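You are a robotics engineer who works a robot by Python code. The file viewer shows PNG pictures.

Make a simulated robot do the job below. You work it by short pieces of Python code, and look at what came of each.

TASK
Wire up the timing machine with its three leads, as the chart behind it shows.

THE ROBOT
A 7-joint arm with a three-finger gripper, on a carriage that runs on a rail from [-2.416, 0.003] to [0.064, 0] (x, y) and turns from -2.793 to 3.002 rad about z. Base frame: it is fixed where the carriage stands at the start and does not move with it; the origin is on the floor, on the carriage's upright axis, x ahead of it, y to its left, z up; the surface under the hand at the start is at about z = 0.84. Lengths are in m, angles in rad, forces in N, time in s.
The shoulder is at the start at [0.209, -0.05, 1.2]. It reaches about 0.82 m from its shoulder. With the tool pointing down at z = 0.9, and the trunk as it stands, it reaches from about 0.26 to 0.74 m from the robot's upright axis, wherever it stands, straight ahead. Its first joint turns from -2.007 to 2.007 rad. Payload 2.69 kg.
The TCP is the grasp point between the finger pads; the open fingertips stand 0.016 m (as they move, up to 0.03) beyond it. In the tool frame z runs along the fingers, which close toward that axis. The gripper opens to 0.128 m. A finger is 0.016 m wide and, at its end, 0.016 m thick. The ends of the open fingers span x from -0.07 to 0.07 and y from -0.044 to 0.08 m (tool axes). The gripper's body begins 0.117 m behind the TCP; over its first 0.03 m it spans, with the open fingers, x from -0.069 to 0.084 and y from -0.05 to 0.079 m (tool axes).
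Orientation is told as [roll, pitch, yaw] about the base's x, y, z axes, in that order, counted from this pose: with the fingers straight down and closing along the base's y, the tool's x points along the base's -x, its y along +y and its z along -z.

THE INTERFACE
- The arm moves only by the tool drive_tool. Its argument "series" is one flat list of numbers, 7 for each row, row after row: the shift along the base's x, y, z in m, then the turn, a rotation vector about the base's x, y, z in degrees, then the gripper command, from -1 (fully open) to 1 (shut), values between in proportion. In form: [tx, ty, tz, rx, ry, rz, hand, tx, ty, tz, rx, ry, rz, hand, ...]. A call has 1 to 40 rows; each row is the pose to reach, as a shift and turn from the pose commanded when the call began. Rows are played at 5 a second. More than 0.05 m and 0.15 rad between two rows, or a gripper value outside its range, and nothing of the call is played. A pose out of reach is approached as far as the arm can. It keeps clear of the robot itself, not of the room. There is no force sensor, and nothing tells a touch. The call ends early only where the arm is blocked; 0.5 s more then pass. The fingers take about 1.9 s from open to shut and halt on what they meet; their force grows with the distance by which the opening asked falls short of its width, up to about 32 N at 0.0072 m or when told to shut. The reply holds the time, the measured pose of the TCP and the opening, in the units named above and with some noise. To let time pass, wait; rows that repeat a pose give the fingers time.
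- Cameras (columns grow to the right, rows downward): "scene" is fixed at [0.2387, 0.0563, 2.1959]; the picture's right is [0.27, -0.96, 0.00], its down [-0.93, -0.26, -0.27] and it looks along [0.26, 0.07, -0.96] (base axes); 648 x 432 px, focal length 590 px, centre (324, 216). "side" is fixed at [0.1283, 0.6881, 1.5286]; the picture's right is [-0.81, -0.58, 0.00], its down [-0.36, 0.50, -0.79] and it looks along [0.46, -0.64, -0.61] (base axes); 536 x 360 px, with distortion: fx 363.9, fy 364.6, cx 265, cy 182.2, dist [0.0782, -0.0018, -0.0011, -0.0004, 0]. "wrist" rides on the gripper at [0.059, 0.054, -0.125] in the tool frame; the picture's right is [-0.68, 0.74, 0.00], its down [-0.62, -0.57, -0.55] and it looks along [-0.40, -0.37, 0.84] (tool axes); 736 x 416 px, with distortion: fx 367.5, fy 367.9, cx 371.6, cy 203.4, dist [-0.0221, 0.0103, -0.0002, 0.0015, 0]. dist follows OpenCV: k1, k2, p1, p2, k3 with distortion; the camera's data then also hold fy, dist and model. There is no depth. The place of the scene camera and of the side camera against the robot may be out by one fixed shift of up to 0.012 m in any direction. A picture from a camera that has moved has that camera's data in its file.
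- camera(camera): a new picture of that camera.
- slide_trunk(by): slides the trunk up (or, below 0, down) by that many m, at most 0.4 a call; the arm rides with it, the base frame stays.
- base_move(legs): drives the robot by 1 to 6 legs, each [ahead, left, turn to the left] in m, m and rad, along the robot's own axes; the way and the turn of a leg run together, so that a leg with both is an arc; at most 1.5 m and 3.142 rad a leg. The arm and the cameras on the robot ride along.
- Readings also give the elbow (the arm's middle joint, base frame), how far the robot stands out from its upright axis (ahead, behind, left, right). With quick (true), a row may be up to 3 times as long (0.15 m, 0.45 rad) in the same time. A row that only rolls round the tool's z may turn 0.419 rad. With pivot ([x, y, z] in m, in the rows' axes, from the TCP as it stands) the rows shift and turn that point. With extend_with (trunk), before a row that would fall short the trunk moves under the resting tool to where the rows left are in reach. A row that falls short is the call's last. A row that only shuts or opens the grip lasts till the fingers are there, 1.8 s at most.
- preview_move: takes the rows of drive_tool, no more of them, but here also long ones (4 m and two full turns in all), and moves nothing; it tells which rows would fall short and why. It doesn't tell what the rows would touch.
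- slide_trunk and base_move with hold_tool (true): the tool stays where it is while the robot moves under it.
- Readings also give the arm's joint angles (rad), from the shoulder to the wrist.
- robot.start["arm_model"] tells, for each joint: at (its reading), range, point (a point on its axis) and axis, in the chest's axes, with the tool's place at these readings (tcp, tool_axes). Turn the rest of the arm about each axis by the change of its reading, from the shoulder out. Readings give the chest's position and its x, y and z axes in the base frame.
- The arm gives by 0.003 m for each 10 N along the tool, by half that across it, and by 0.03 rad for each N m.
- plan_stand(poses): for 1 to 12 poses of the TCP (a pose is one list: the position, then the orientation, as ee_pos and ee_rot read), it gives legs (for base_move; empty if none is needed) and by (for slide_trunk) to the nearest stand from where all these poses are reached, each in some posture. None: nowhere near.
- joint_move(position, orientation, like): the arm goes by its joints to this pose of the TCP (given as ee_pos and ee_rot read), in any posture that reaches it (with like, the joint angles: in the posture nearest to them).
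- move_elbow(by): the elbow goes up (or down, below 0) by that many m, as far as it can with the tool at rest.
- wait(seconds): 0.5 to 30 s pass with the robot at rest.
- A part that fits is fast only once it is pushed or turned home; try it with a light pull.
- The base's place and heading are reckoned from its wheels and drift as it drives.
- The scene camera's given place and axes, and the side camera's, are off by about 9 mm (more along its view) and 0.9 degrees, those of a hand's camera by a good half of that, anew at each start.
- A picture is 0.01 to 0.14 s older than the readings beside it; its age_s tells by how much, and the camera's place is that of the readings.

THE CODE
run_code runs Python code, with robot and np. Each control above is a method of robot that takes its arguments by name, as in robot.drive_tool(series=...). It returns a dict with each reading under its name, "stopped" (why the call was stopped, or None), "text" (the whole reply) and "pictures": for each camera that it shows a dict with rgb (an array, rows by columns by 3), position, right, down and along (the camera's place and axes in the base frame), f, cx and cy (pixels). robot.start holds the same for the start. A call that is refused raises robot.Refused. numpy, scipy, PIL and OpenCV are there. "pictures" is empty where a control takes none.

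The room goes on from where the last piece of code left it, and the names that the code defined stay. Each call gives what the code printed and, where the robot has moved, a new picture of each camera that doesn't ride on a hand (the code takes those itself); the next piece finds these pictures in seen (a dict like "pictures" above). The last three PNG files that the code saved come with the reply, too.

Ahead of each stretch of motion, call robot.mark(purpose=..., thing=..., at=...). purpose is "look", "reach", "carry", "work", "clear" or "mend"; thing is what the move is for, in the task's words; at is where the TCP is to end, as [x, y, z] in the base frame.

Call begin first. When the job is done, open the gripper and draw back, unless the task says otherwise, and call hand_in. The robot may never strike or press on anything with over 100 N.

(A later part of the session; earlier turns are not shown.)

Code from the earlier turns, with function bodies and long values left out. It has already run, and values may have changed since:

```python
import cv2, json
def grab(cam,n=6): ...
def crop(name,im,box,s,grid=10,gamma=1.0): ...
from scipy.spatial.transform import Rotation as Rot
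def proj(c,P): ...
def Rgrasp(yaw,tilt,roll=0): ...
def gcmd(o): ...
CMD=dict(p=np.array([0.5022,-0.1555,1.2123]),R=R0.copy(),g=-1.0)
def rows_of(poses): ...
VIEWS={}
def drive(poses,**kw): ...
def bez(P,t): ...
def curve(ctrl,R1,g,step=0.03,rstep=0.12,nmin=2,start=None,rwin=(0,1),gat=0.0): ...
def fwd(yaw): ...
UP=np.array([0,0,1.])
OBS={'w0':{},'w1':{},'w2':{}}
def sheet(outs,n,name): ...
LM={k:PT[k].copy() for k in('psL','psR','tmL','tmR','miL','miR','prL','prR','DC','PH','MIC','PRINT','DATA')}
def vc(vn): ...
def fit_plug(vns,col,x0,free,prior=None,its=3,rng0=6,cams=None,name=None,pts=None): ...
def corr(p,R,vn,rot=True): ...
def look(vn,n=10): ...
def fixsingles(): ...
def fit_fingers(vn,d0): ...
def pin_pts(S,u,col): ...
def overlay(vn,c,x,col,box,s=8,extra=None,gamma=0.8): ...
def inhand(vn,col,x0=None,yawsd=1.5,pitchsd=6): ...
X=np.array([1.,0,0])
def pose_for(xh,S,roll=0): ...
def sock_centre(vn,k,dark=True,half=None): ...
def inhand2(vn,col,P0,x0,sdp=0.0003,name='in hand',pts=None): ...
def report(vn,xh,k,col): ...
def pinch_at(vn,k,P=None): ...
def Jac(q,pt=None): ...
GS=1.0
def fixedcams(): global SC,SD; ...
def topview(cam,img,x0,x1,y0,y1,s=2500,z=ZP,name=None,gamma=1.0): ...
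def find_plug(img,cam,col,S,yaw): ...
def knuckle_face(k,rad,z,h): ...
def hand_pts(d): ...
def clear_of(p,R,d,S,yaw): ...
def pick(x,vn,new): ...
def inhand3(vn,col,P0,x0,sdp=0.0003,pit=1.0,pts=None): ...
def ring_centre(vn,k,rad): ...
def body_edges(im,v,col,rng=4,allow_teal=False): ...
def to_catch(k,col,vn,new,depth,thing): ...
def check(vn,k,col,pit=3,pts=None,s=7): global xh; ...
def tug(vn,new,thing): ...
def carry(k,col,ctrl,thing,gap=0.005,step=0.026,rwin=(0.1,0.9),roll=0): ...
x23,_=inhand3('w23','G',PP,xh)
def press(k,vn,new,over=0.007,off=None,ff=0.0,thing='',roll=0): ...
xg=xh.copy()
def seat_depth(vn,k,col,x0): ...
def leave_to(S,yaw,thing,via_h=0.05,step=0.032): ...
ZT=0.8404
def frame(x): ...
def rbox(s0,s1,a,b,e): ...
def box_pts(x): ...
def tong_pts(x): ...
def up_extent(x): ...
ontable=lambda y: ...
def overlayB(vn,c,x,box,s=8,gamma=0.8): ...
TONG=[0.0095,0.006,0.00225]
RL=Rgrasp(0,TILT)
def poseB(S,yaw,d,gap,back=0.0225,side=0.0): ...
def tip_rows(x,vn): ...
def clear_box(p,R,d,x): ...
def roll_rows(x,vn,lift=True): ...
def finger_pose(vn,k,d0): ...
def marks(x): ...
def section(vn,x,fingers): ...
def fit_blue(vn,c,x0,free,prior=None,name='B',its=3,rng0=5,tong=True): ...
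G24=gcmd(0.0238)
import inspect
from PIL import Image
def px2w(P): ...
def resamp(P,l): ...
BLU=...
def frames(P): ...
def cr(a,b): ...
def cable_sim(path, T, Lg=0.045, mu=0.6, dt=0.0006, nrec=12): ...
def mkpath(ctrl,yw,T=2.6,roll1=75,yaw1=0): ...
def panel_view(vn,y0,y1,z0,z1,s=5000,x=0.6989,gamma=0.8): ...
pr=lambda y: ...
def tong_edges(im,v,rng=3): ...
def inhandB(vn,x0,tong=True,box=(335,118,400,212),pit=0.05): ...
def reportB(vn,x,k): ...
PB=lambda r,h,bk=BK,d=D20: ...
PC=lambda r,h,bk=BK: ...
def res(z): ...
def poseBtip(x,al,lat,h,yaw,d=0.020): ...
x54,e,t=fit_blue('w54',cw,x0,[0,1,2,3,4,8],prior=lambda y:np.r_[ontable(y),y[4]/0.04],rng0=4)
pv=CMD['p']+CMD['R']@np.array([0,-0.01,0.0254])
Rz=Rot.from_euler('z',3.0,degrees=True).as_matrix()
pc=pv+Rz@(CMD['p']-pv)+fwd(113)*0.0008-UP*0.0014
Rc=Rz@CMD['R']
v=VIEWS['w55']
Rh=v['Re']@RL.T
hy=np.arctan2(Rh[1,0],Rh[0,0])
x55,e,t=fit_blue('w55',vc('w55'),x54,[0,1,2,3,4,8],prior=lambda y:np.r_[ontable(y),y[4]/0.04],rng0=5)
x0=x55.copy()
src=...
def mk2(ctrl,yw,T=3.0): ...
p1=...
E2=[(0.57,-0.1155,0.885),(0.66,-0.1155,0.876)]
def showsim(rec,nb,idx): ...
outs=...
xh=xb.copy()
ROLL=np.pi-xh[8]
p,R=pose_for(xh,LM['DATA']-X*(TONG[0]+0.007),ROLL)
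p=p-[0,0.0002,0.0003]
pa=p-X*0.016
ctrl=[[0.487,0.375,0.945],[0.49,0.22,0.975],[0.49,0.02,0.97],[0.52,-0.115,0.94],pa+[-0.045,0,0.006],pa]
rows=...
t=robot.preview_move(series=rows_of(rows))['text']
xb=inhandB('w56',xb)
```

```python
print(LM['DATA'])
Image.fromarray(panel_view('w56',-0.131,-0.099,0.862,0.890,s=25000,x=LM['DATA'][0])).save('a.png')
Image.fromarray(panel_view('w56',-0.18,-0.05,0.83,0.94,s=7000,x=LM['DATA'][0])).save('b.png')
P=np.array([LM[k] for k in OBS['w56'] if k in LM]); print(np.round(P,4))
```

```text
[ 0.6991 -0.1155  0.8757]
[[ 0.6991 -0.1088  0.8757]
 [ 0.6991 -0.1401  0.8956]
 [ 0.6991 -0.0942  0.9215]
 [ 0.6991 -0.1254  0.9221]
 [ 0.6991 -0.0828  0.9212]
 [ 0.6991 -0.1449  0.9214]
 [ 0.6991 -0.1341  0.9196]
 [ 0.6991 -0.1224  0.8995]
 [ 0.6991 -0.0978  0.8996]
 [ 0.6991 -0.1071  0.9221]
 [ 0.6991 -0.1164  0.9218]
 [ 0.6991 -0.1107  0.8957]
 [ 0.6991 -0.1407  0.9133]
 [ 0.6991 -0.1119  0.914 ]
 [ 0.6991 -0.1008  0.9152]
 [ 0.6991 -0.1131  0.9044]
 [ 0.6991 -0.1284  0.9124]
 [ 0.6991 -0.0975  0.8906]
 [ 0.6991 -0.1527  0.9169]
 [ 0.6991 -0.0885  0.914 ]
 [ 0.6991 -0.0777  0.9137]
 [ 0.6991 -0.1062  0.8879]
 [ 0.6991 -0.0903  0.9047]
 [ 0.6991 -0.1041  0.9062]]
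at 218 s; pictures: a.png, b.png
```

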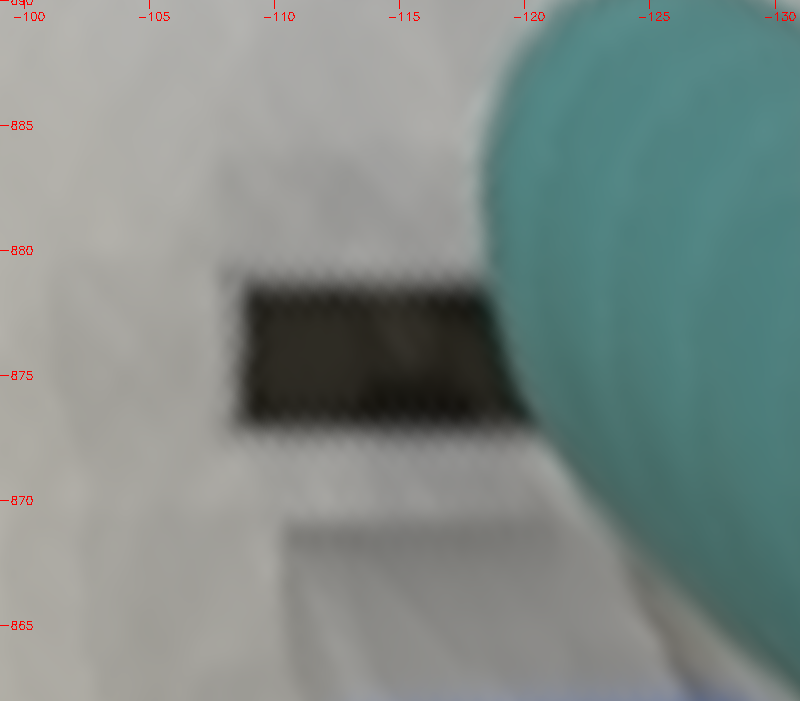

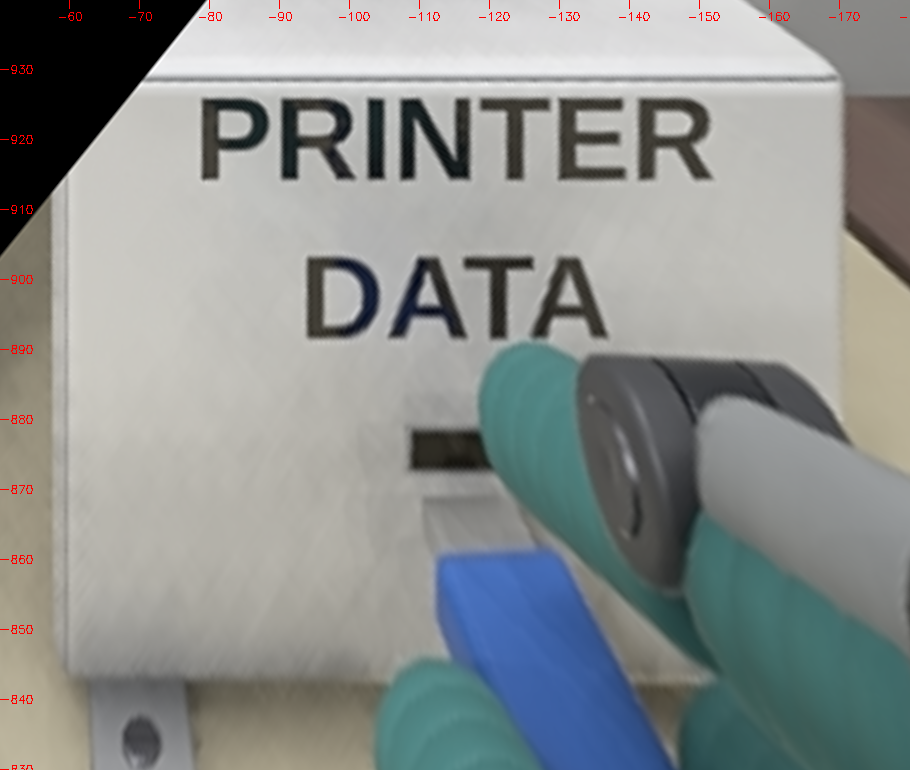

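```python
LM['DATA']=np.array([0.6991,-0.1152,0.87575])
xh=xb.copy(); xh[:3]=[0.0398,0.0016,-0.0246]; xh[3]=np.radians(4.6); xh[4]=0.0; ROLL=np.pi-xh[8]
p,R=pose_for(xh,LM['DATA']-X*(TONG[0]+0.0012),ROLL); pc,Rc=corr(p,R,'w56'); pc=pc+[0,0.0003,-0.0002]; print(np.round((pc-CMD['p'])*1e3,1))
robot.mark(purpose='work',thing='blue plug into DATA',at=[float(a) for a in pose_for(xh,LM['DATA'],ROLL)[0]])
drive(curve([pc-X*0.003,pc],Rc,GS,step=0.003,rstep=0.06))
look('w57',16); xb=inhandB('w57',xh,tong=False); reportB('w57',xb,'DATA'); reportB('w57',xh,'DATA')
```

```text
[5.5 0.6 0.6]
t 218.5 stopped None pos [ 0.6489 -0.1156  0.8997] err mm [-0.43 -0.44 -0.57] rot err deg [-0.1  -0.05  0.15] open 0.0204 q [-0.67, 1.386, 1.239, 1.984, -0.257, -1.304, 1.908]
w57 20 marks rms 0.07 pe [ 0.6499 -0.1141  0.9006] pe-cmd [0.59 1.03 0.35] [-0.09 -0.03  0.1 ] sd [0.15 0.08 0.13]
B S [ 0.0402  0.0013 -0.0247] yaw 3.7 pitch -0.4 roll 179.2 rms 0.13 85 0 sd [ 0.3  0.2  0.4  7.2 14.7 17.8]
shoulder-socket [-9.11 -0.35 -0.  ] tip [-0.22 -0.51 -0.11] yaw -1.0 pitch -0.7 roll 180.5
top finger to panel mm 12.6
shoulder-socket [-9.47 -0.03  0.1 ] tip [-0.58 -0.04  0.06] yaw -0.1 pitch -0.2 roll 180.0
top finger to panel mm 12.6
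at 219 s; pictures: scene, side, a.png
```

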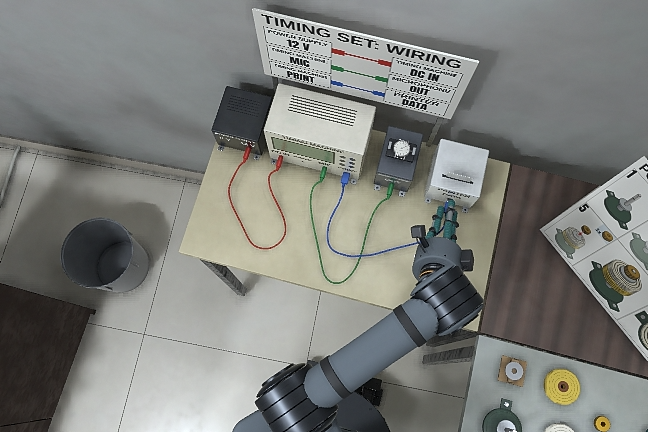

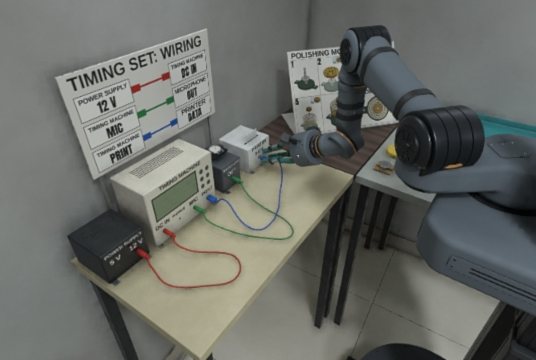

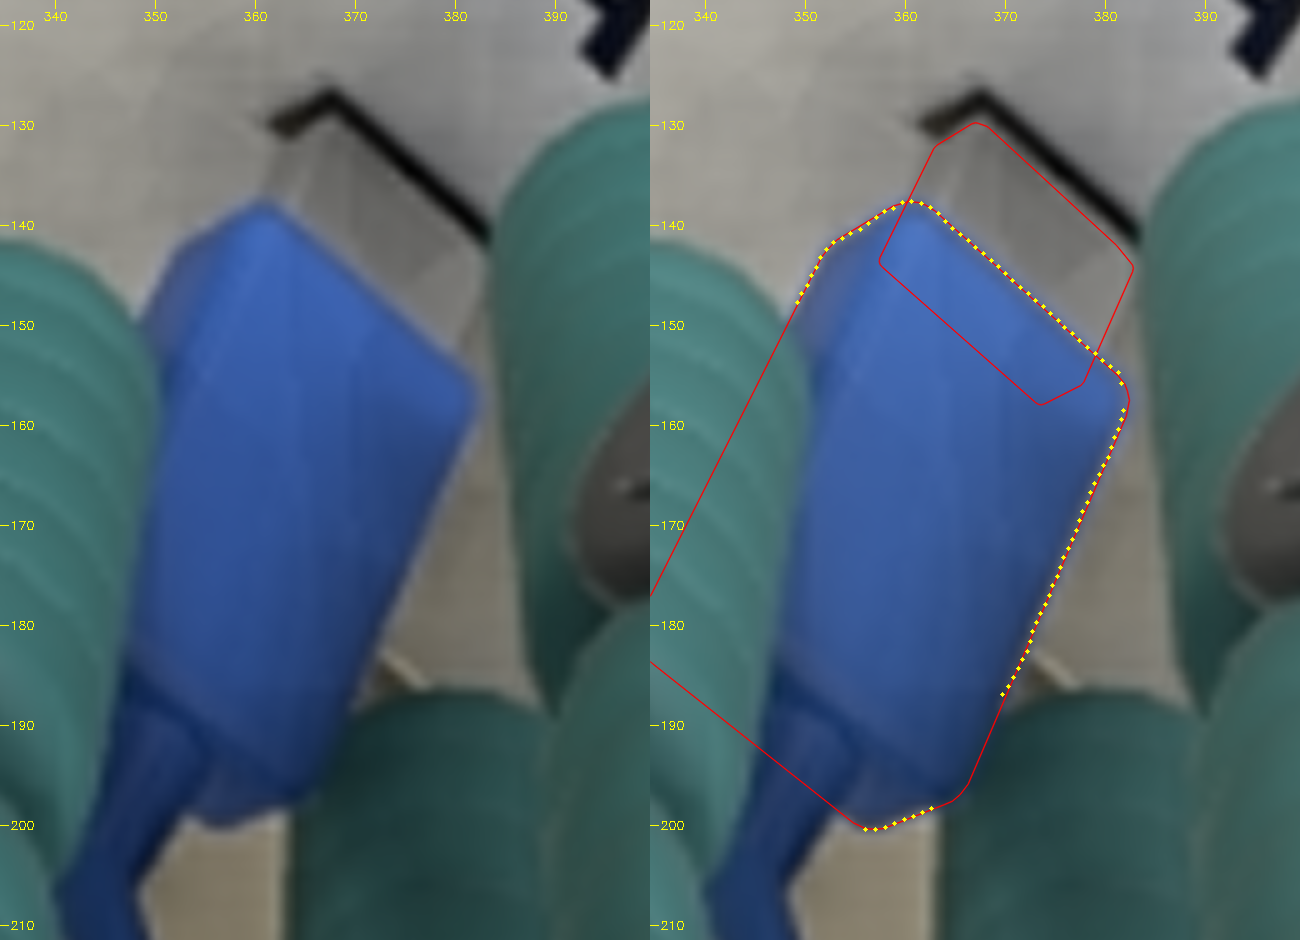

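```python
xh=xb.copy(); xh[:3]=[0.0400,0.0012,-0.0246]; xh[3]=np.radians(3.3); xh[4]=0.0; ROLL=np.pi-xh[8]
p,R=pose_for(xh,LM['DATA']-X*0.0045,ROLL); pc,Rc=corr(p,R,'w57'); p0=CMD['p'].copy(); d=pc-p0; print(np.round(d*1e3,1))
drive([(p0+d*[0.1,1,1],Rc,GS),(p0+d*[0.55,1,1],Rc,GS),(pc,Rc,GS)])
look('w58',12); xb=inhandB('w58',xh,tong=False); reportB('w58',xb,'DATA'); reportB('w58',xh,'DATA')
```

```text
[ 4.7 -0.3 -0.3]
t 222.2 stopped None pos [ 0.6529 -0.1164  0.9   ] err mm [-1.1  -0.94 -0.01] rot err deg [-0.1   0.16 -0.1 ] open 0.0204 q [-0.653, 1.375, 1.246, 1.97, -0.281, -1.3, 1.899]
w58 20 marks rms 0.07 pe [ 0.652  -0.1149  0.9004] pe-cmd [-2.02  0.57  0.35] [-0.05  0.1  -0.14] sd [0.15 0.08 0.13]
B S [ 0.0402  0.0013 -0.0246] yaw 3.7 pitch -0.3 roll 179.2 rms 0.16 85 0 sd [ 0.3  0.2  0.3  7.2 14.3 18.6]
shoulder-socket [-7.01 -0.51 -0.05] tip [ 1.89 -0.49 -0.12] yaw 0.1 pitch -0.4 roll 180.0
top finger to panel mm 10.5
shoulder-socket [-7.18 -0.62 -0.09] tip [ 1.72 -0.65 -0.11] yaw -0.2 pitch -0.1 roll 180.0
top finger to panel mm 10.5
at 223 s; pictures: scene, side, a.png
```

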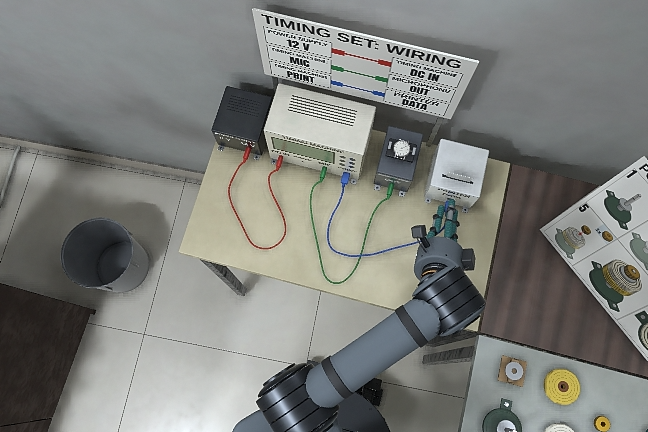

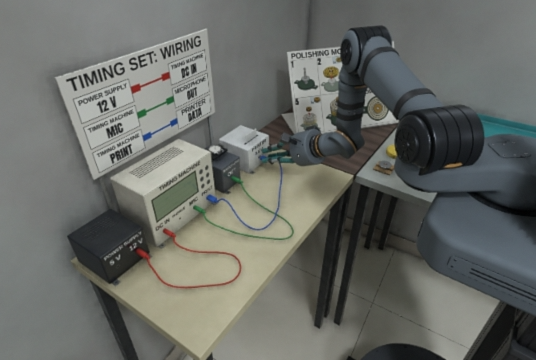

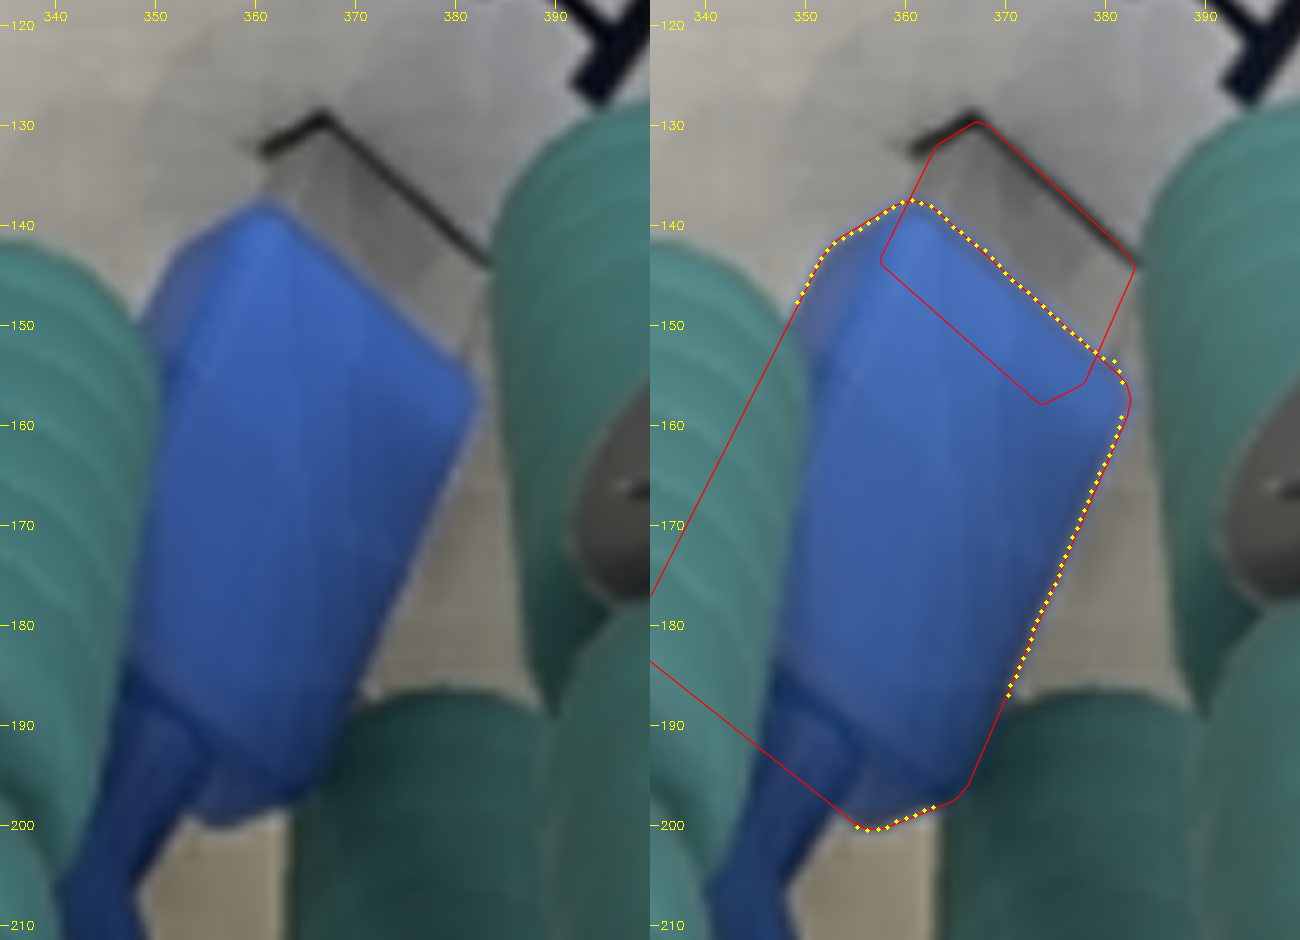

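```python
xh[:3]=[0.0401,0.0013,-0.0246]; xh[3]=np.radians(3.6)
press('DATA','w58','w59',over=0.0088,off=[0,0.0007,0.0004],thing='blue plug into DATA',roll=ROLL)
xb=inhandB('w59',xh,tong=False); reportB('w59',xb,'DATA'); reportB('w59',xh,'DATA')
```

```text
press [13.8  0.5  0.2] [-0.   -0.13 -0.06]
t 224.4 stopped None pos [ 0.6592 -0.1146  0.9007] err mm [-8.6   0.41  0.54] rot err deg [ 0.35  1.01 -0.2 ] open 0.0204 q [-0.644, 1.337, 1.236, 1.95, -0.283, -1.248, 1.908]
w59 18 marks rms 0.07 pe [ 0.6595 -0.114   0.9008] pe-cmd [-8.3   0.96  0.64] [ 0.33  1.17 -0.12] sd [0.14 0.08 0.13]
B S [ 0.0403  0.0008 -0.0243] yaw 2.5 pitch 1.0 roll 178.9 rms 0.21 79 0 sd [ 0.4  0.2  0.5  9.2 16.9 21.2]
shoulder-socket [ 0.21 -0.11 -0.04] tip [ 9.11 -0.27 -0.05] yaw -1.1 pitch -0.1 roll 180.1
top finger to panel mm 2.9
shoulder-socket [ 0.03  0.46 -0.31] tip [ 8.93  0.46 -0.48] yaw 0.0 pitch -1.1 roll 180.4
top finger to panel mm 2.9
at 225 s; pictures: scene, side, a.png
```

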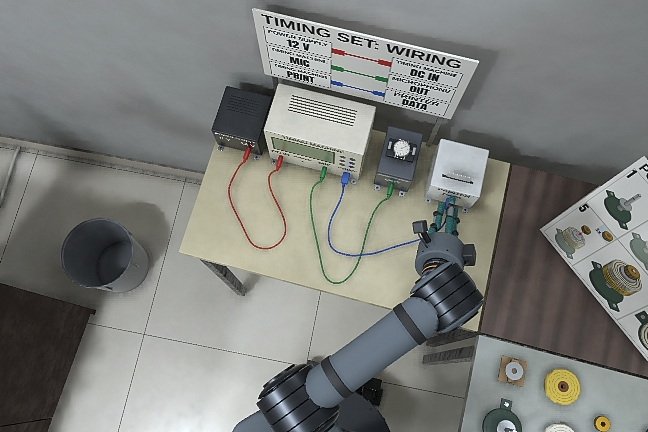

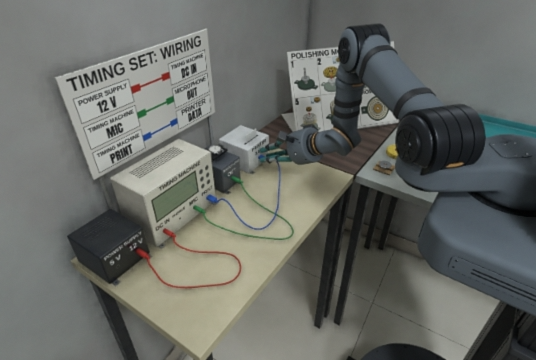

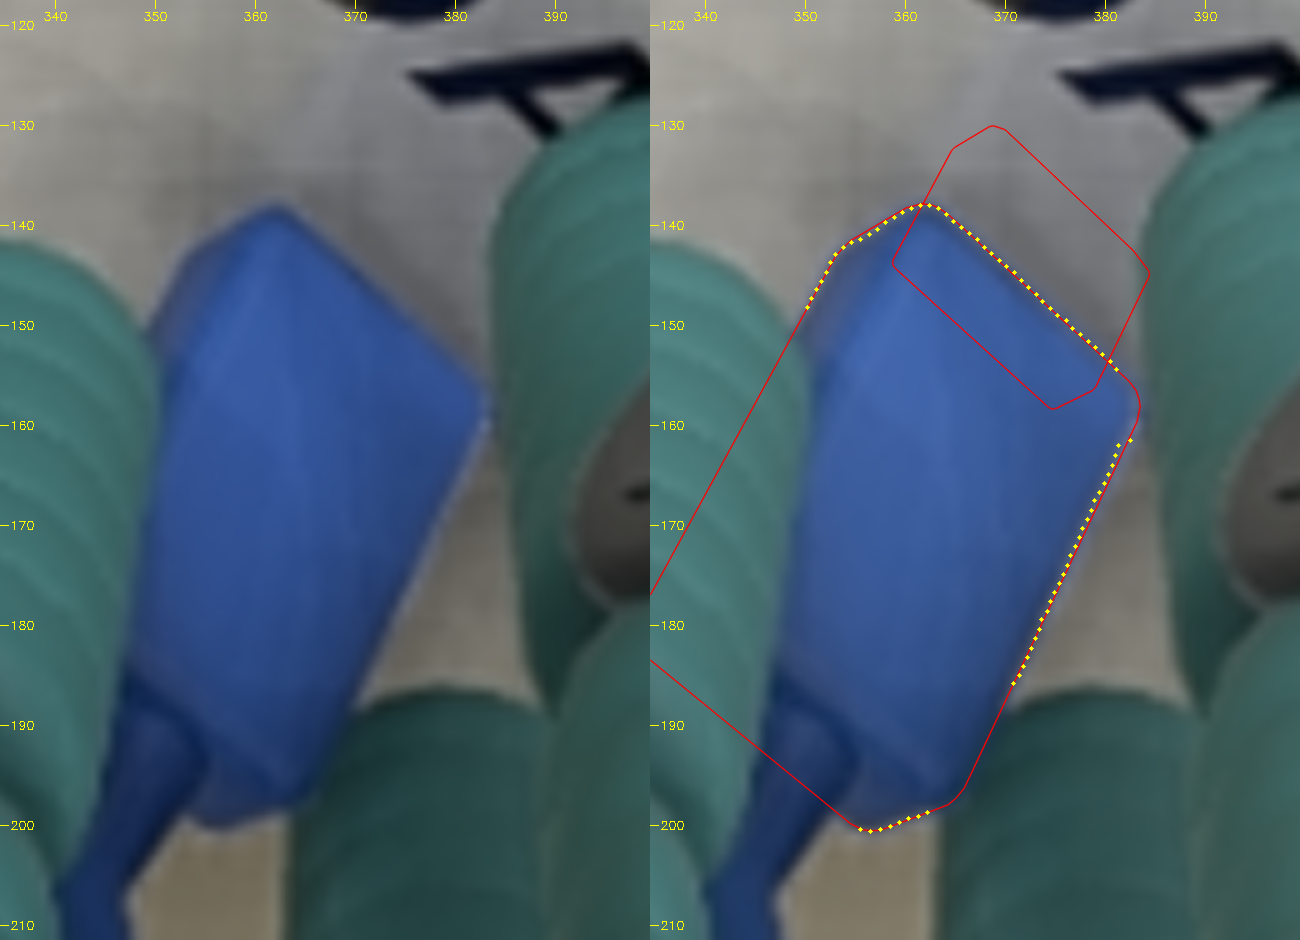

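```python
tug('w59','w60','blue plug in DATA, light pull')
xb=inhandB('w60',xb,tong=False); reportB('w60',xb,'DATA')
```

```text
t 225.7 stopped None pos [ 0.6585 -0.116   0.9001] err mm [ 0.8  -1.66 -0.38] rot err deg [0.06 0.11 0.13] open 0.0204 q [-0.651, 1.358, 1.248, 1.955, -0.276, -1.29, 1.906]
w60 18 marks rms 0.07 pe [ 0.6589 -0.114   0.9001] pe-cmd [ 1.24  0.29 -0.39] [0.06 0.05 0.1 ] sd [0.15 0.08 0.13]
B S [ 0.0403  0.0008 -0.0243] yaw 2.6 pitch 1.4 roll 178.8 rms 0.22 80 0 sd [ 0.4  0.2  0.5  9.5 16.9 22.6]
shoulder-socket [ 0.09 -0.05  0.08] tip [ 8.99 -0.18  0.3 ] yaw -0.8 pitch 1.4 roll 179.7
top finger to panel mm 3.5
at 226 s; pictures: scene, side, a.png
```

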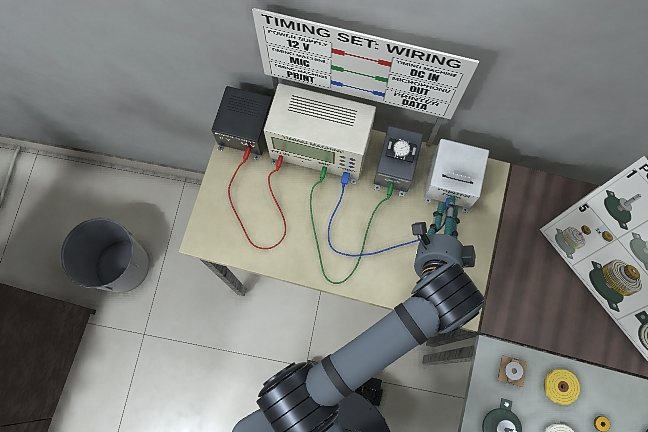

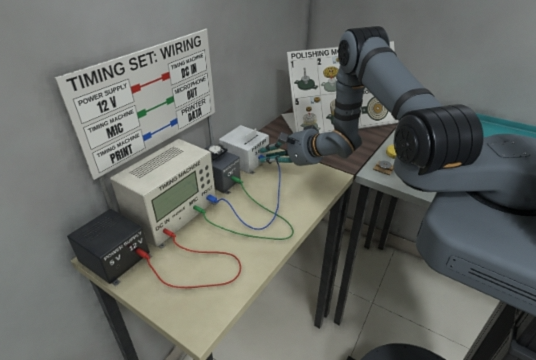

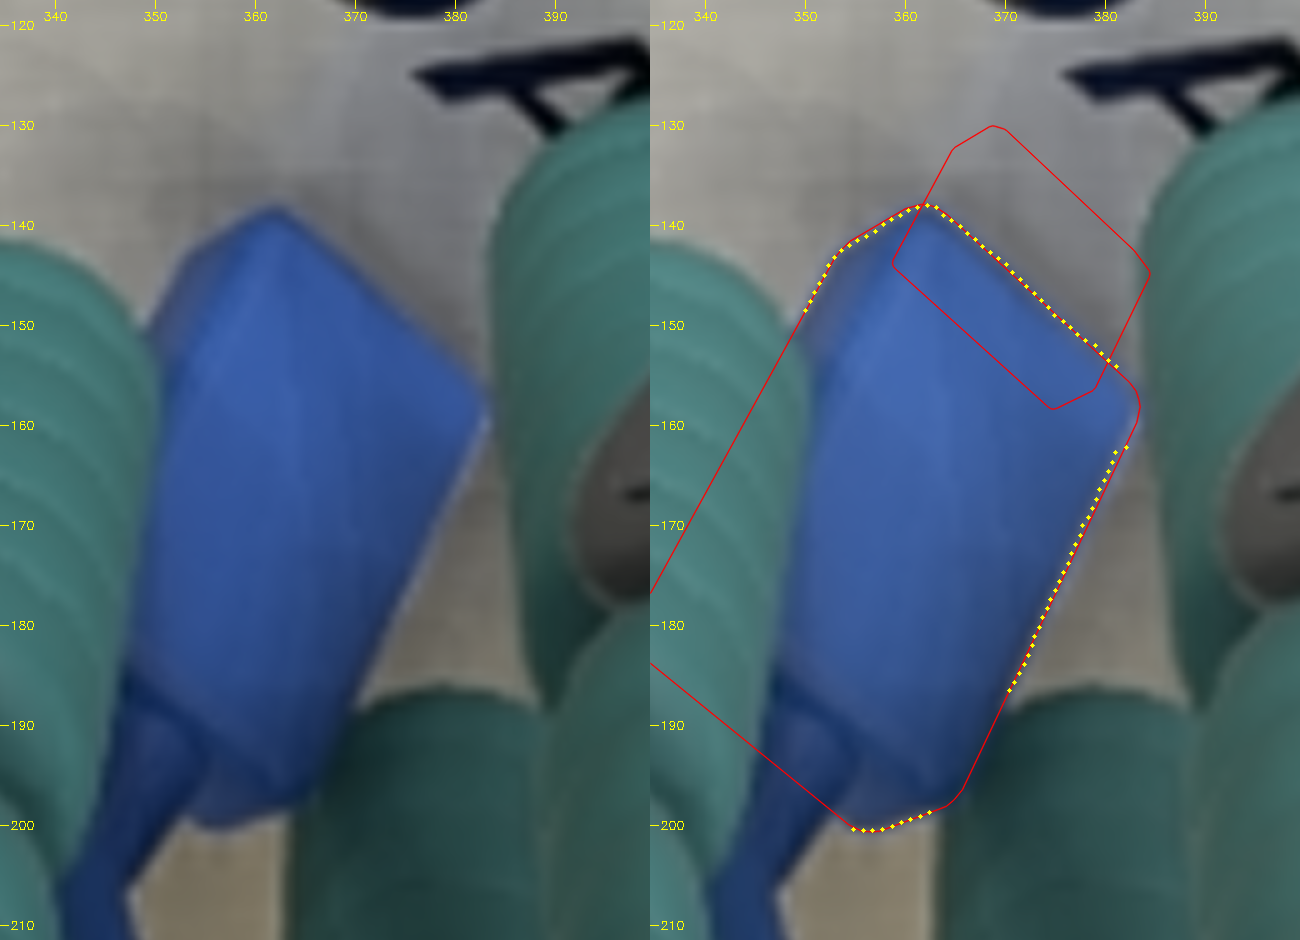

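```python
xg=[k for k in globals() if k.startswith('x') and isinstance(globals()[k],np.ndarray) and globals()[k].shape==(7,)]; print([(k,np.round(globals()[k][5:]*1e3,1)) for k in xg])
XG=np.array([0,0,0,0,0,0.006,0.028])
for vn in('w46','w47','w51'):
    for k in('MIC','OUT'):
        try: seat_depth(vn,k,'G',XG)
        except Exception as e: print(vn,k,e)
outs=[]
for vn in('w46','w51'):
    for k in('MIC','OUT'):
        q=proj(vc(vn),LM[k][None]-X*0.008)[0].astype(int); outs.append(crop(None,VIEWS[vn]['rgb'],(q[0]-35,q[1]-35,q[0]+35,q[1]+35),6,grid=0,gamma=0.7))
sheet(outs,4,'a.png')
```

```text
Traceback (most recent call last):
  File "code118", line 1, in <module>
    xg=[k for k in globals() if k.startswith('x') and isinstance(globals()[k],np.ndarray) and globals()[k].shape==(7,)]; print([(k,np.round(globals()[k][5:]*1e3,1)) for k in xg])
                                                                                                                                            ~~~~~~~~~~~~~~~~^~~~
TypeError: can't multiply sequence by non-int of type 'float'
at 226 s; pictures: none, as the robot has not moved
```

```python
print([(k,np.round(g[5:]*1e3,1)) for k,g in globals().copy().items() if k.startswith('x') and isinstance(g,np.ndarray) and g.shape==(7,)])
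XG=np.array([0,0,0,0,0,0.006,0.028])
for vn in('w46','w47','w51'):
    for k in('MIC','OUT'):
        try: seat_depth(vn,k,'G',XG)
        except Exception as e: print(vn,k,e)
outs=[]
for vn in('w46','w51'):
    for k in('MIC','OUT'):
        q=proj(vc(vn),LM[k][None]-X*0.008)[0].astype(int); outs.append(crop(None,VIEWS[vn]['rgb'],(q[0]-35,q[1]-35,q[0]+35,q[1]+35),6,grid=0,gamma=0.7))
sheet(outs,4,'a.png')
```

```text
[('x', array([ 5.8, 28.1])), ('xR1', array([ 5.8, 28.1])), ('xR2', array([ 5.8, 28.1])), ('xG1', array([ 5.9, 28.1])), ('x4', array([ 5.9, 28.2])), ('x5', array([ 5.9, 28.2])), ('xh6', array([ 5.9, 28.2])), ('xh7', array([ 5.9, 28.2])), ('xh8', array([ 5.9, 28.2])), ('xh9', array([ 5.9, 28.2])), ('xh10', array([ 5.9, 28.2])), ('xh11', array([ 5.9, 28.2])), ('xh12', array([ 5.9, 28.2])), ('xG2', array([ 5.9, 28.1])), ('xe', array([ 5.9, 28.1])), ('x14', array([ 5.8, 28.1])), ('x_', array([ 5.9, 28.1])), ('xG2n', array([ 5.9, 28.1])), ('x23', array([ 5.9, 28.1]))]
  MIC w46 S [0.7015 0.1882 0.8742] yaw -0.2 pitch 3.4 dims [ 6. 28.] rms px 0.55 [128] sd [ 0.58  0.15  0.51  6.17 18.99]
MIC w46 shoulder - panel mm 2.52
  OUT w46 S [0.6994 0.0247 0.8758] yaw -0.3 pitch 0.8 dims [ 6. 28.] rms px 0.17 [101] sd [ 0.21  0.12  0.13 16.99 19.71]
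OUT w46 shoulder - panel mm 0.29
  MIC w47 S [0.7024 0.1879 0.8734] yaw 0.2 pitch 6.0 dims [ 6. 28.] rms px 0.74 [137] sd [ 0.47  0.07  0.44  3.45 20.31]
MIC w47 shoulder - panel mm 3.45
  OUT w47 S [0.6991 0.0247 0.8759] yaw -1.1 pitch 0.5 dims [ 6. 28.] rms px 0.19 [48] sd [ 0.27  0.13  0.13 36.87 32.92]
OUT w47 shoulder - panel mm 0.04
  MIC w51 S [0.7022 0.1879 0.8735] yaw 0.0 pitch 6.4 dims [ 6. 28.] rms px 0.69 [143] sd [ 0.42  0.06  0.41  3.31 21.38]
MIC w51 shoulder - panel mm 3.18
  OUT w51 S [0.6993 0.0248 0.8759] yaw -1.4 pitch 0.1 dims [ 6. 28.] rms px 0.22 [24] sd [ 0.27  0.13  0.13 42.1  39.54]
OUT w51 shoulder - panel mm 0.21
at 226 s; pictures: a.png
```

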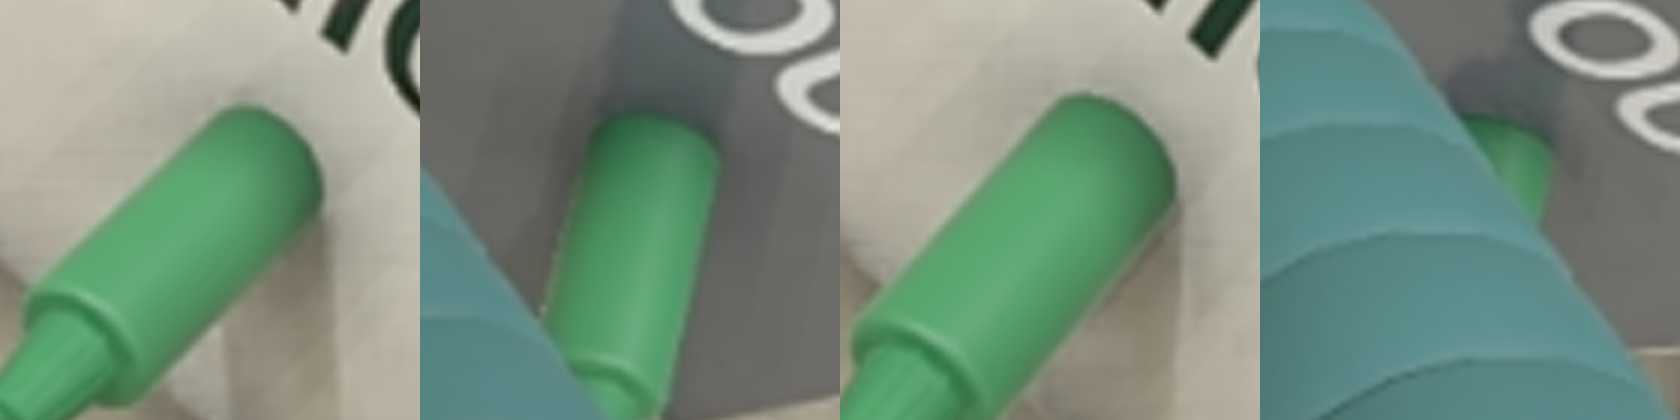

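```python
outs=[]
for vn,k in(('w46','MIC'),('w47','MIC'),('w51','MIC'),('w46','OUT'),('w47','OUT')):
    x,o=fit_plug([vn],'G',[*LM[k],0,0,*x23[5:]],[0,3,4,5],prior=lambda y:np.r_[y[3:5]/0.03],name='  '+k+' '+vn,rng0=3)
    print(k,vn,'shoulder - panel %.2f'%((x[0]-LM[k][0])*1e3))
    q=proj(vc(vn),LM[k][None]-X*0.012)[0].astype(int); outs.append(overlay(vn,vc(vn),x,'G',(q[0]-38,q[1]-38,q[0]+38,q[1]+38),6,gamma=0.7))
sheet(outs,3,'a.png')
```

```text
MIC w46 S [0.6997 0.1876 0.8759] yaw 0.4 pitch 0.8 dims [ 5.8  28.15] rms px 0.15 [126] sd [ 0.13  4.12 14.42  0.02]
MIC w46 shoulder - panel 0.68
  MIC w47 S [0.6998 0.1876 0.8759] yaw 0.3 pitch 2.0 dims [ 5.79 28.15] rms px 0.19 [136] sd [ 0.12  1.91 15.87  0.02]
MIC w47 shoulder - panel 0.80
  MIC w51 S [0.6998 0.1876 0.8759] yaw 0.3 pitch 1.9 dims [ 5.78 28.15] rms px 0.19 [141] sd [ 0.12  1.78 16.3   0.02]
MIC w51 shoulder - panel 0.78
  OUT w46 S [0.6993 0.0248 0.8759] yaw -0.7 pitch -0.0 dims [ 5.89 28.15] rms px 0.16 [101] sd [ 0.14 13.42 15.59  0.03]
OUT w46 shoulder - panel 0.25
  OUT w47 S [0.6993 0.0248 0.8759] yaw 0.1 pitch 0.1 dims [ 5.85 28.15] rms px 0.17 [47] sd [ 0.18 22.89 20.4   0.09]
OUT w47 shoulder - panel 0.20
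at 226 s; pictures: a.png
```

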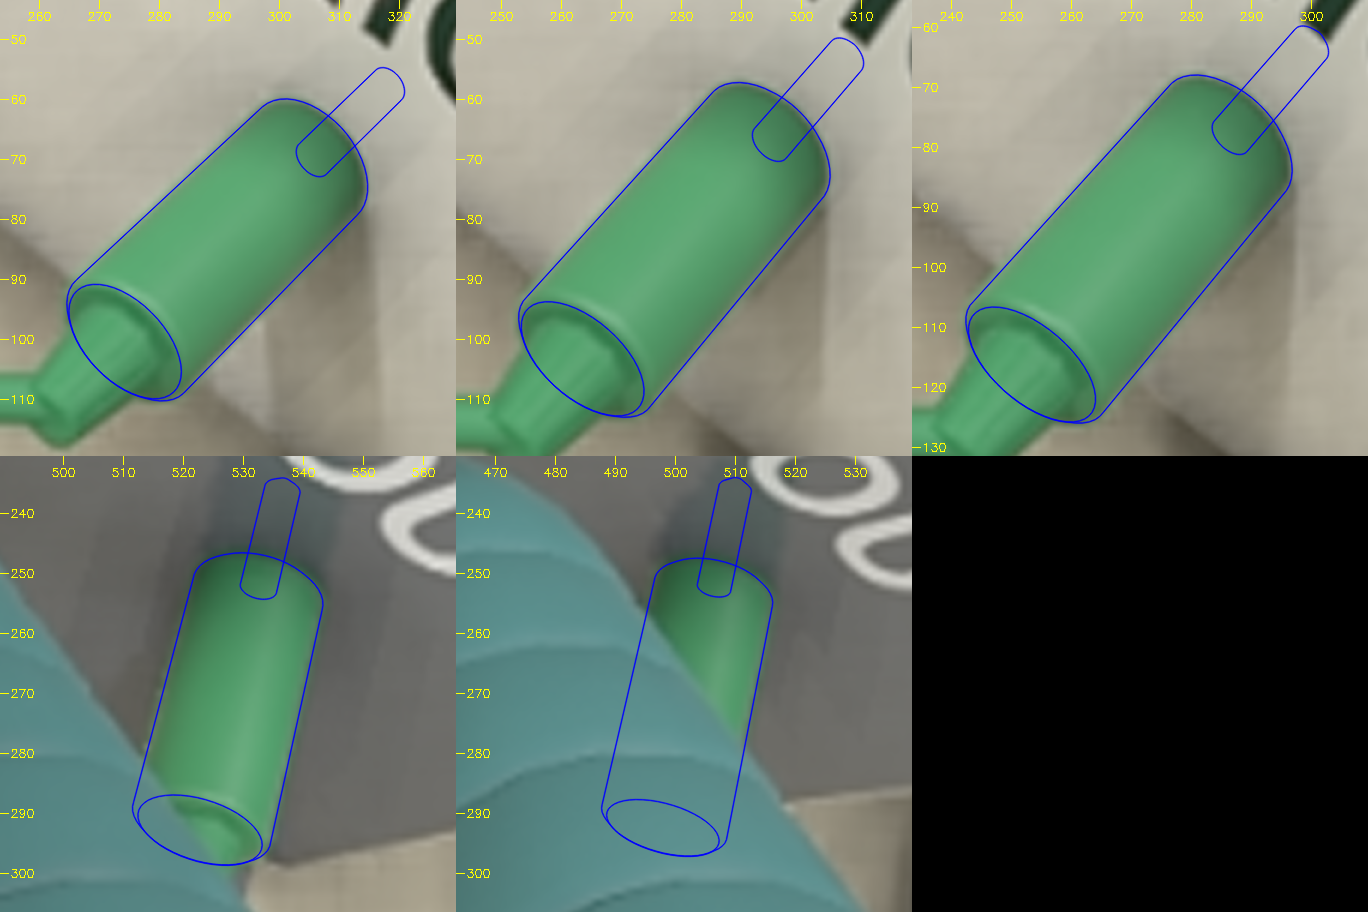

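```python
for k,v in VIEWS.items():
    if 'pe' in v and v['pe'][0]>0.63 and 'cmd' in v and int(k[1:])<45:
        s=min(('DC','V12','MIC','OUT'),key=lambda s:abs(LM[s][1]-v['pe'][1])); Rh=v['Re']@RL.T
        q=(v['pe']+Rh@np.array([0.037,0,-0.023])-LM[s])*1e3
        print(k,s,'ref point',np.round(q,2),'lag',np.round((v['pe']-v['cmd'][0])*1e3,1),'open',v['read']['opening'],len(OBS[k]))
print({s:np.round(LM[s]*1e3,2) for s in('DC','V12','MIC','OUT','PRINT','DATA')})
outs=[]
for k in('w24','w25','w26','w27','w30','w31','w32','w33'):
    o=crop(None,VIEWS[k]['rgb'],(335,118,405,225),6,gamma=0.6); cv2.putText(o,k,(350,620),0,0.7,(255,0,0),2); outs.append(o)
sheet(outs,4,'a.png')
```

```text
w5 DC ref point [-32.3    1.27  -1.88] lag [-0.4  0.2  0.5] open 0.0151 98
w6 DC ref point [-13.14   0.22  -3.39] lag [0.2 0.2 0.3] open 0.0151 77
w7 DC ref point [-7.2   0.43 -4.57] lag [-5.9  0.6  0.1] open 0.0151 66
w8 DC ref point [-7.22  0.42 -4.6 ] lag [-5.9  0.7 -1.4] open 0.0151 65
Traceback (most recent call last):
  File "code121", line 2, in <module>
    if 'pe' in v and v['pe'][0]>0.63 and 'cmd' in v and int(k[1:])<45:
                                                        ~~~^^^^^^^
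ValueError: invalid literal for int() with base 10: '8b'
at 226 s; pictures: none, as the robot has not moved
```

```python
for k,v in VIEWS.items():
    if 'pe' in v and v['pe'][0]>0.63 and 'cmd' in v and v['read']['opening']<0.019:
        s=min(('DC','V12','MIC','OUT'),key=lambda s:abs(LM[s][1]-v['pe'][1])); Rh=v['Re']@RL.T
        q=(v['pe']+Rh@np.array([0.037,0,-0.023])-LM[s])*1e3
        print(k,s,'ref point',np.round(q,2),'lag',np.round((v['pe']-v['cmd'][0])*1e3,1),'open',v['read']['opening'],len(OBS[k]))
print({s:np.round(LM[s]*1e3,2) for s in('DC','V12','MIC','OUT','PRINT','DATA')})
outs=[]
for k in('w24','w25','w26','w27','w30','w31','w32','w33'):
    o=crop(None,VIEWS[k]['rgb'],(335,118,405,225),6,gamma=0.6); cv2.putText(o,k,(350,620),0,0.7,(255,0,0),2); outs.append(o)
sheet(outs,4,'a.png')
```

```text
w5 DC ref point [-32.3    1.27  -1.88] lag [-0.4  0.2  0.5] open 0.0151 98
w6 DC ref point [-13.14   0.22  -3.39] lag [0.2 0.2 0.3] open 0.0151 77
w7 DC ref point [-7.2   0.43 -4.57] lag [-5.9  0.6  0.1] open 0.0151 66
w8 DC ref point [-7.22  0.42 -4.6 ] lag [-5.9  0.7 -1.4] open 0.0151 65
w8b DC ref point [-7.22  0.42 -4.6 ] lag [-5.9  0.7 -1.4] open 0.0151 65
w9 DC ref point [-7.23  0.53 -3.55] lag [-0.1  0.5  0.3] open 0.0151 65
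w10 DC ref point [-7.12  0.47 -1.82] lag [-2.9  0.9  0.2] open 0.0151 66
w11 DC ref point [-4.04  0.23 -1.93] lag [-5.8  0.9  0.7] open 0.0144 65
w12 DC ref point [-3.66  0.44 -2.2 ] lag [1.7 0.5 0. ] open 0.0144 66
w15 V12 ref point [-27.25  -0.35  -2.8 ] lag [-0.2 -0.7 -0.2] open 0.0141 101
w16 V12 ref point [-9.95  1.53 -3.28] lag [-2.5  0.8 -0.3] open 0.0137 87
w17 V12 ref point [-10.11   1.57  -3.09] lag [-3.1  2.4 -0.2] open 0.0137 88
w18 V12 ref point [-10.13   1.52  -3.1 ] lag [-0.2  1.8 -0.1] open 0.0139 87
w19 V12 ref point [-3.48  1.17 -3.58] lag [-6.   1.2  0.2] open 0.0136 81
w20 V12 ref point [-3.47  1.16 -3.57] lag [-8.1  1.6  0.2] open 0.0136 81
w21 V12 ref point [-3.27  0.95 -3.52] lag [ 1.7  0.2 -0.2] open 0.0139 81
w24 OUT ref point [-22.85   0.48  -3.45] lag [-0.   0.3  0.1] open 0.0139 52
w25 OUT ref point [-14.     0.07  -3.05] lag [-0.4  0.3  0.5] open 0.0139 48
w26 OUT ref point [-3.33  0.02 -4.01] lag [-6.8  0.5 -0. ] open 0.0139 39
w27 OUT ref point [-3.35  0.1  -3.63] lag [ 1.4  0.3 -0.1] open 0.0139 39
w30 MIC ref point [-22.16   1.41  -4.11] lag [-0.2  0.3 -0.2] open 0.0138 88
w31 MIC ref point [-13.21   1.16  -3.06] lag [-0.6  0.5  0.3] open 0.0138 82
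w32 MIC ref point [-2.74  1.14 -3.89] lag [-7.3  0.8 -0.1] open 0.0138 68
w33 MIC ref point [-2.69  1.11 -3.69] lag [ 1.5  0.3 -0.3] open 0.0138 72
w35 DC ref point [-4.13  0.06 -3.76] lag [-7.8  1.  -0.3] open 0.0146 66
w36 DC ref point [-4.06  0.02 -3.79] lag [ 1.5  0.2 -0.6] open 0.0146 66
{'DC': array([698.97, 295.53, 875.87]), 'V12': array([699.18, 376.24, 875.62]), 'MIC': array([698.97, 187.65, 875.94]), 'OUT': array([699.06,  24.76, 875.87]), 'PRINT': array([698.95, 133.71, 875.96]), 'DATA': array([ 699.1 , -115.2 ,  875.75])}
at 226 s; pictures: a.png
```

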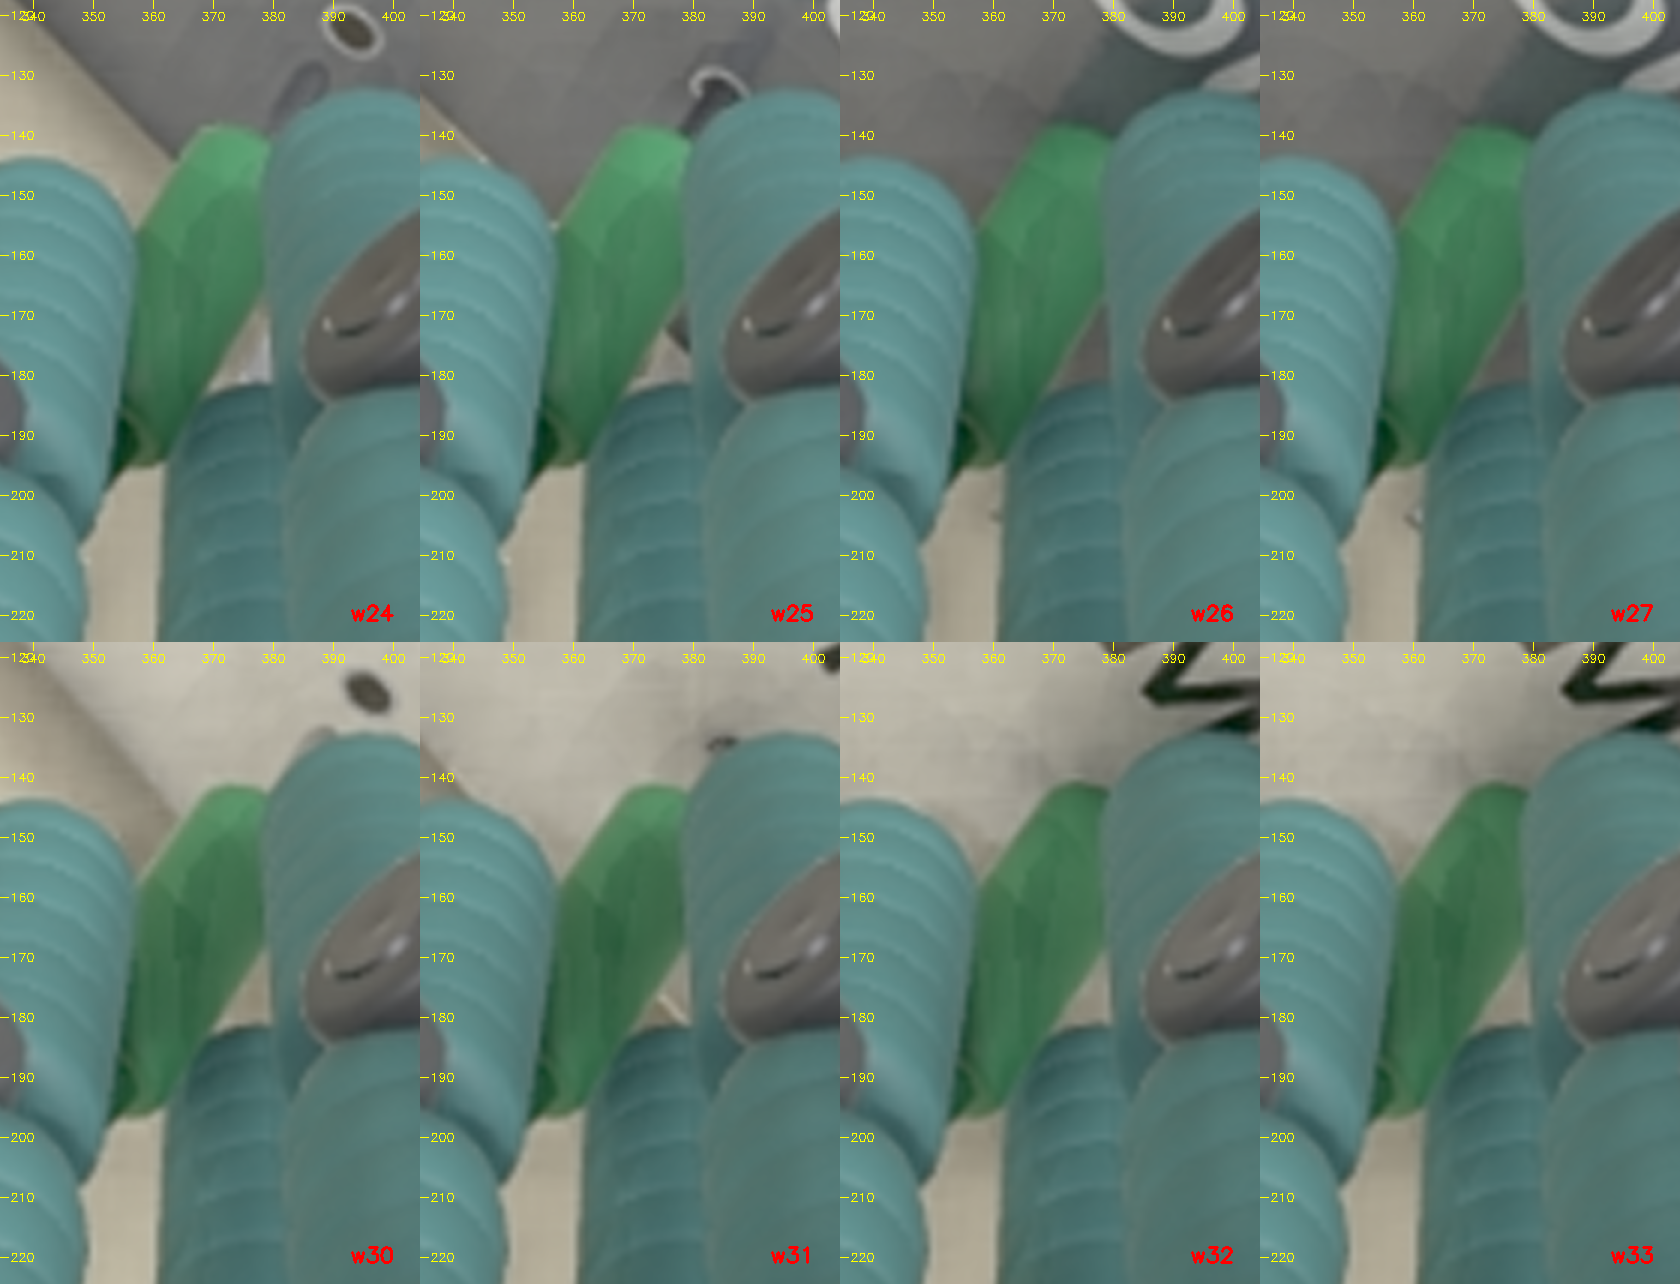

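```python
p0=CMD['p']+X*0.0006; R0_=CMD['R']; G26=gcmd(0.0262); pe_=np.array([0.56,-0.125,1.04]); Re_=Rgrasp(0,35)
rows=curve([p0+[-0.05,0,0.05],np.array([0.575,-0.12,0.99]),pe_],Re_,-1.0,step=0.028,rwin=(0.25,1.0),start=(p0,R0_,G26),gat=0.45)
t=robot.preview_move(series=rows_of([(p0,R0_,G26)]+rows))['text']; print(len(rows),t)
for p,R,g in rows:
    H=p+hand_pts(0.021 if g>0 else 0.07)@R.T; print(np.round(p,3),'low %.3f'%H[:,2].min(),'front %.3f'%H[:,0].max(),round(g,2))
assert t.startswith('every')
robot.mark(purpose='clear',thing='blue plug in DATA',at=[float(a) for a in pe_])
drive([(p0,R0_,G26)]); drive(rows)
w=grab('wrist',8); sc=grab('scene',12); sd=grab('side',12)
Image.fromarray(np.clip(w['rgb'],0,255).astype(np.uint8)).resize((1472,832),Image.LANCZOS).save('a.png')
Image.fromarray(crop(None,sc['rgb'],(170,0,530,320),4,grid=0)).save('b.png')
Image.fromarray(crop(None,sd['rgb'],(40,20,380,360),3.6,grid=0)).save('c.png')
```

```text
9 every row is in reach
[ 0.651 -0.114  0.908] low 0.878 front 0.690 0.59
[ 0.64  -0.115  0.919] low 0.890 front 0.678 0.59
[ 0.625 -0.115  0.935] low 0.905 front 0.664 0.59
[ 0.609 -0.116  0.954] low 0.924 front 0.648 0.59
[ 0.593 -0.118  0.975] low 0.932 front 0.654 -1.0
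[ 0.579 -0.12   0.996] low 0.954 front 0.644 -1.0
[ 0.569 -0.122  1.015] low 0.975 front 0.638 -1.0
[ 0.563 -0.124  1.03 ] low 0.992 front 0.634 -1.0
[ 0.56  -0.125  1.04 ] low 1.003 front 0.632 -1.0
t 228.9 stopped None pos [ 0.6584 -0.1163  0.9006] err mm [ 0.1  -1.96  0.12] rot err deg [0.12 0.05 0.01] open 0.0265 q [-0.649, 1.358, 1.248, 1.953, -0.278, -1.293, 1.909]
t 231.2 stopped None pos [ 0.5596 -0.1248  1.0394] err mm [-0.4  0.2 -0.6] rot err deg [-0.17 -0.01 -0.01] open 0.1277 q [-0.234, 0.946, 0.349, 2.429, -1.15, -0.466, 2.318]
at 231 s; pictures: scene, side, a.png, b.png, c.png
```

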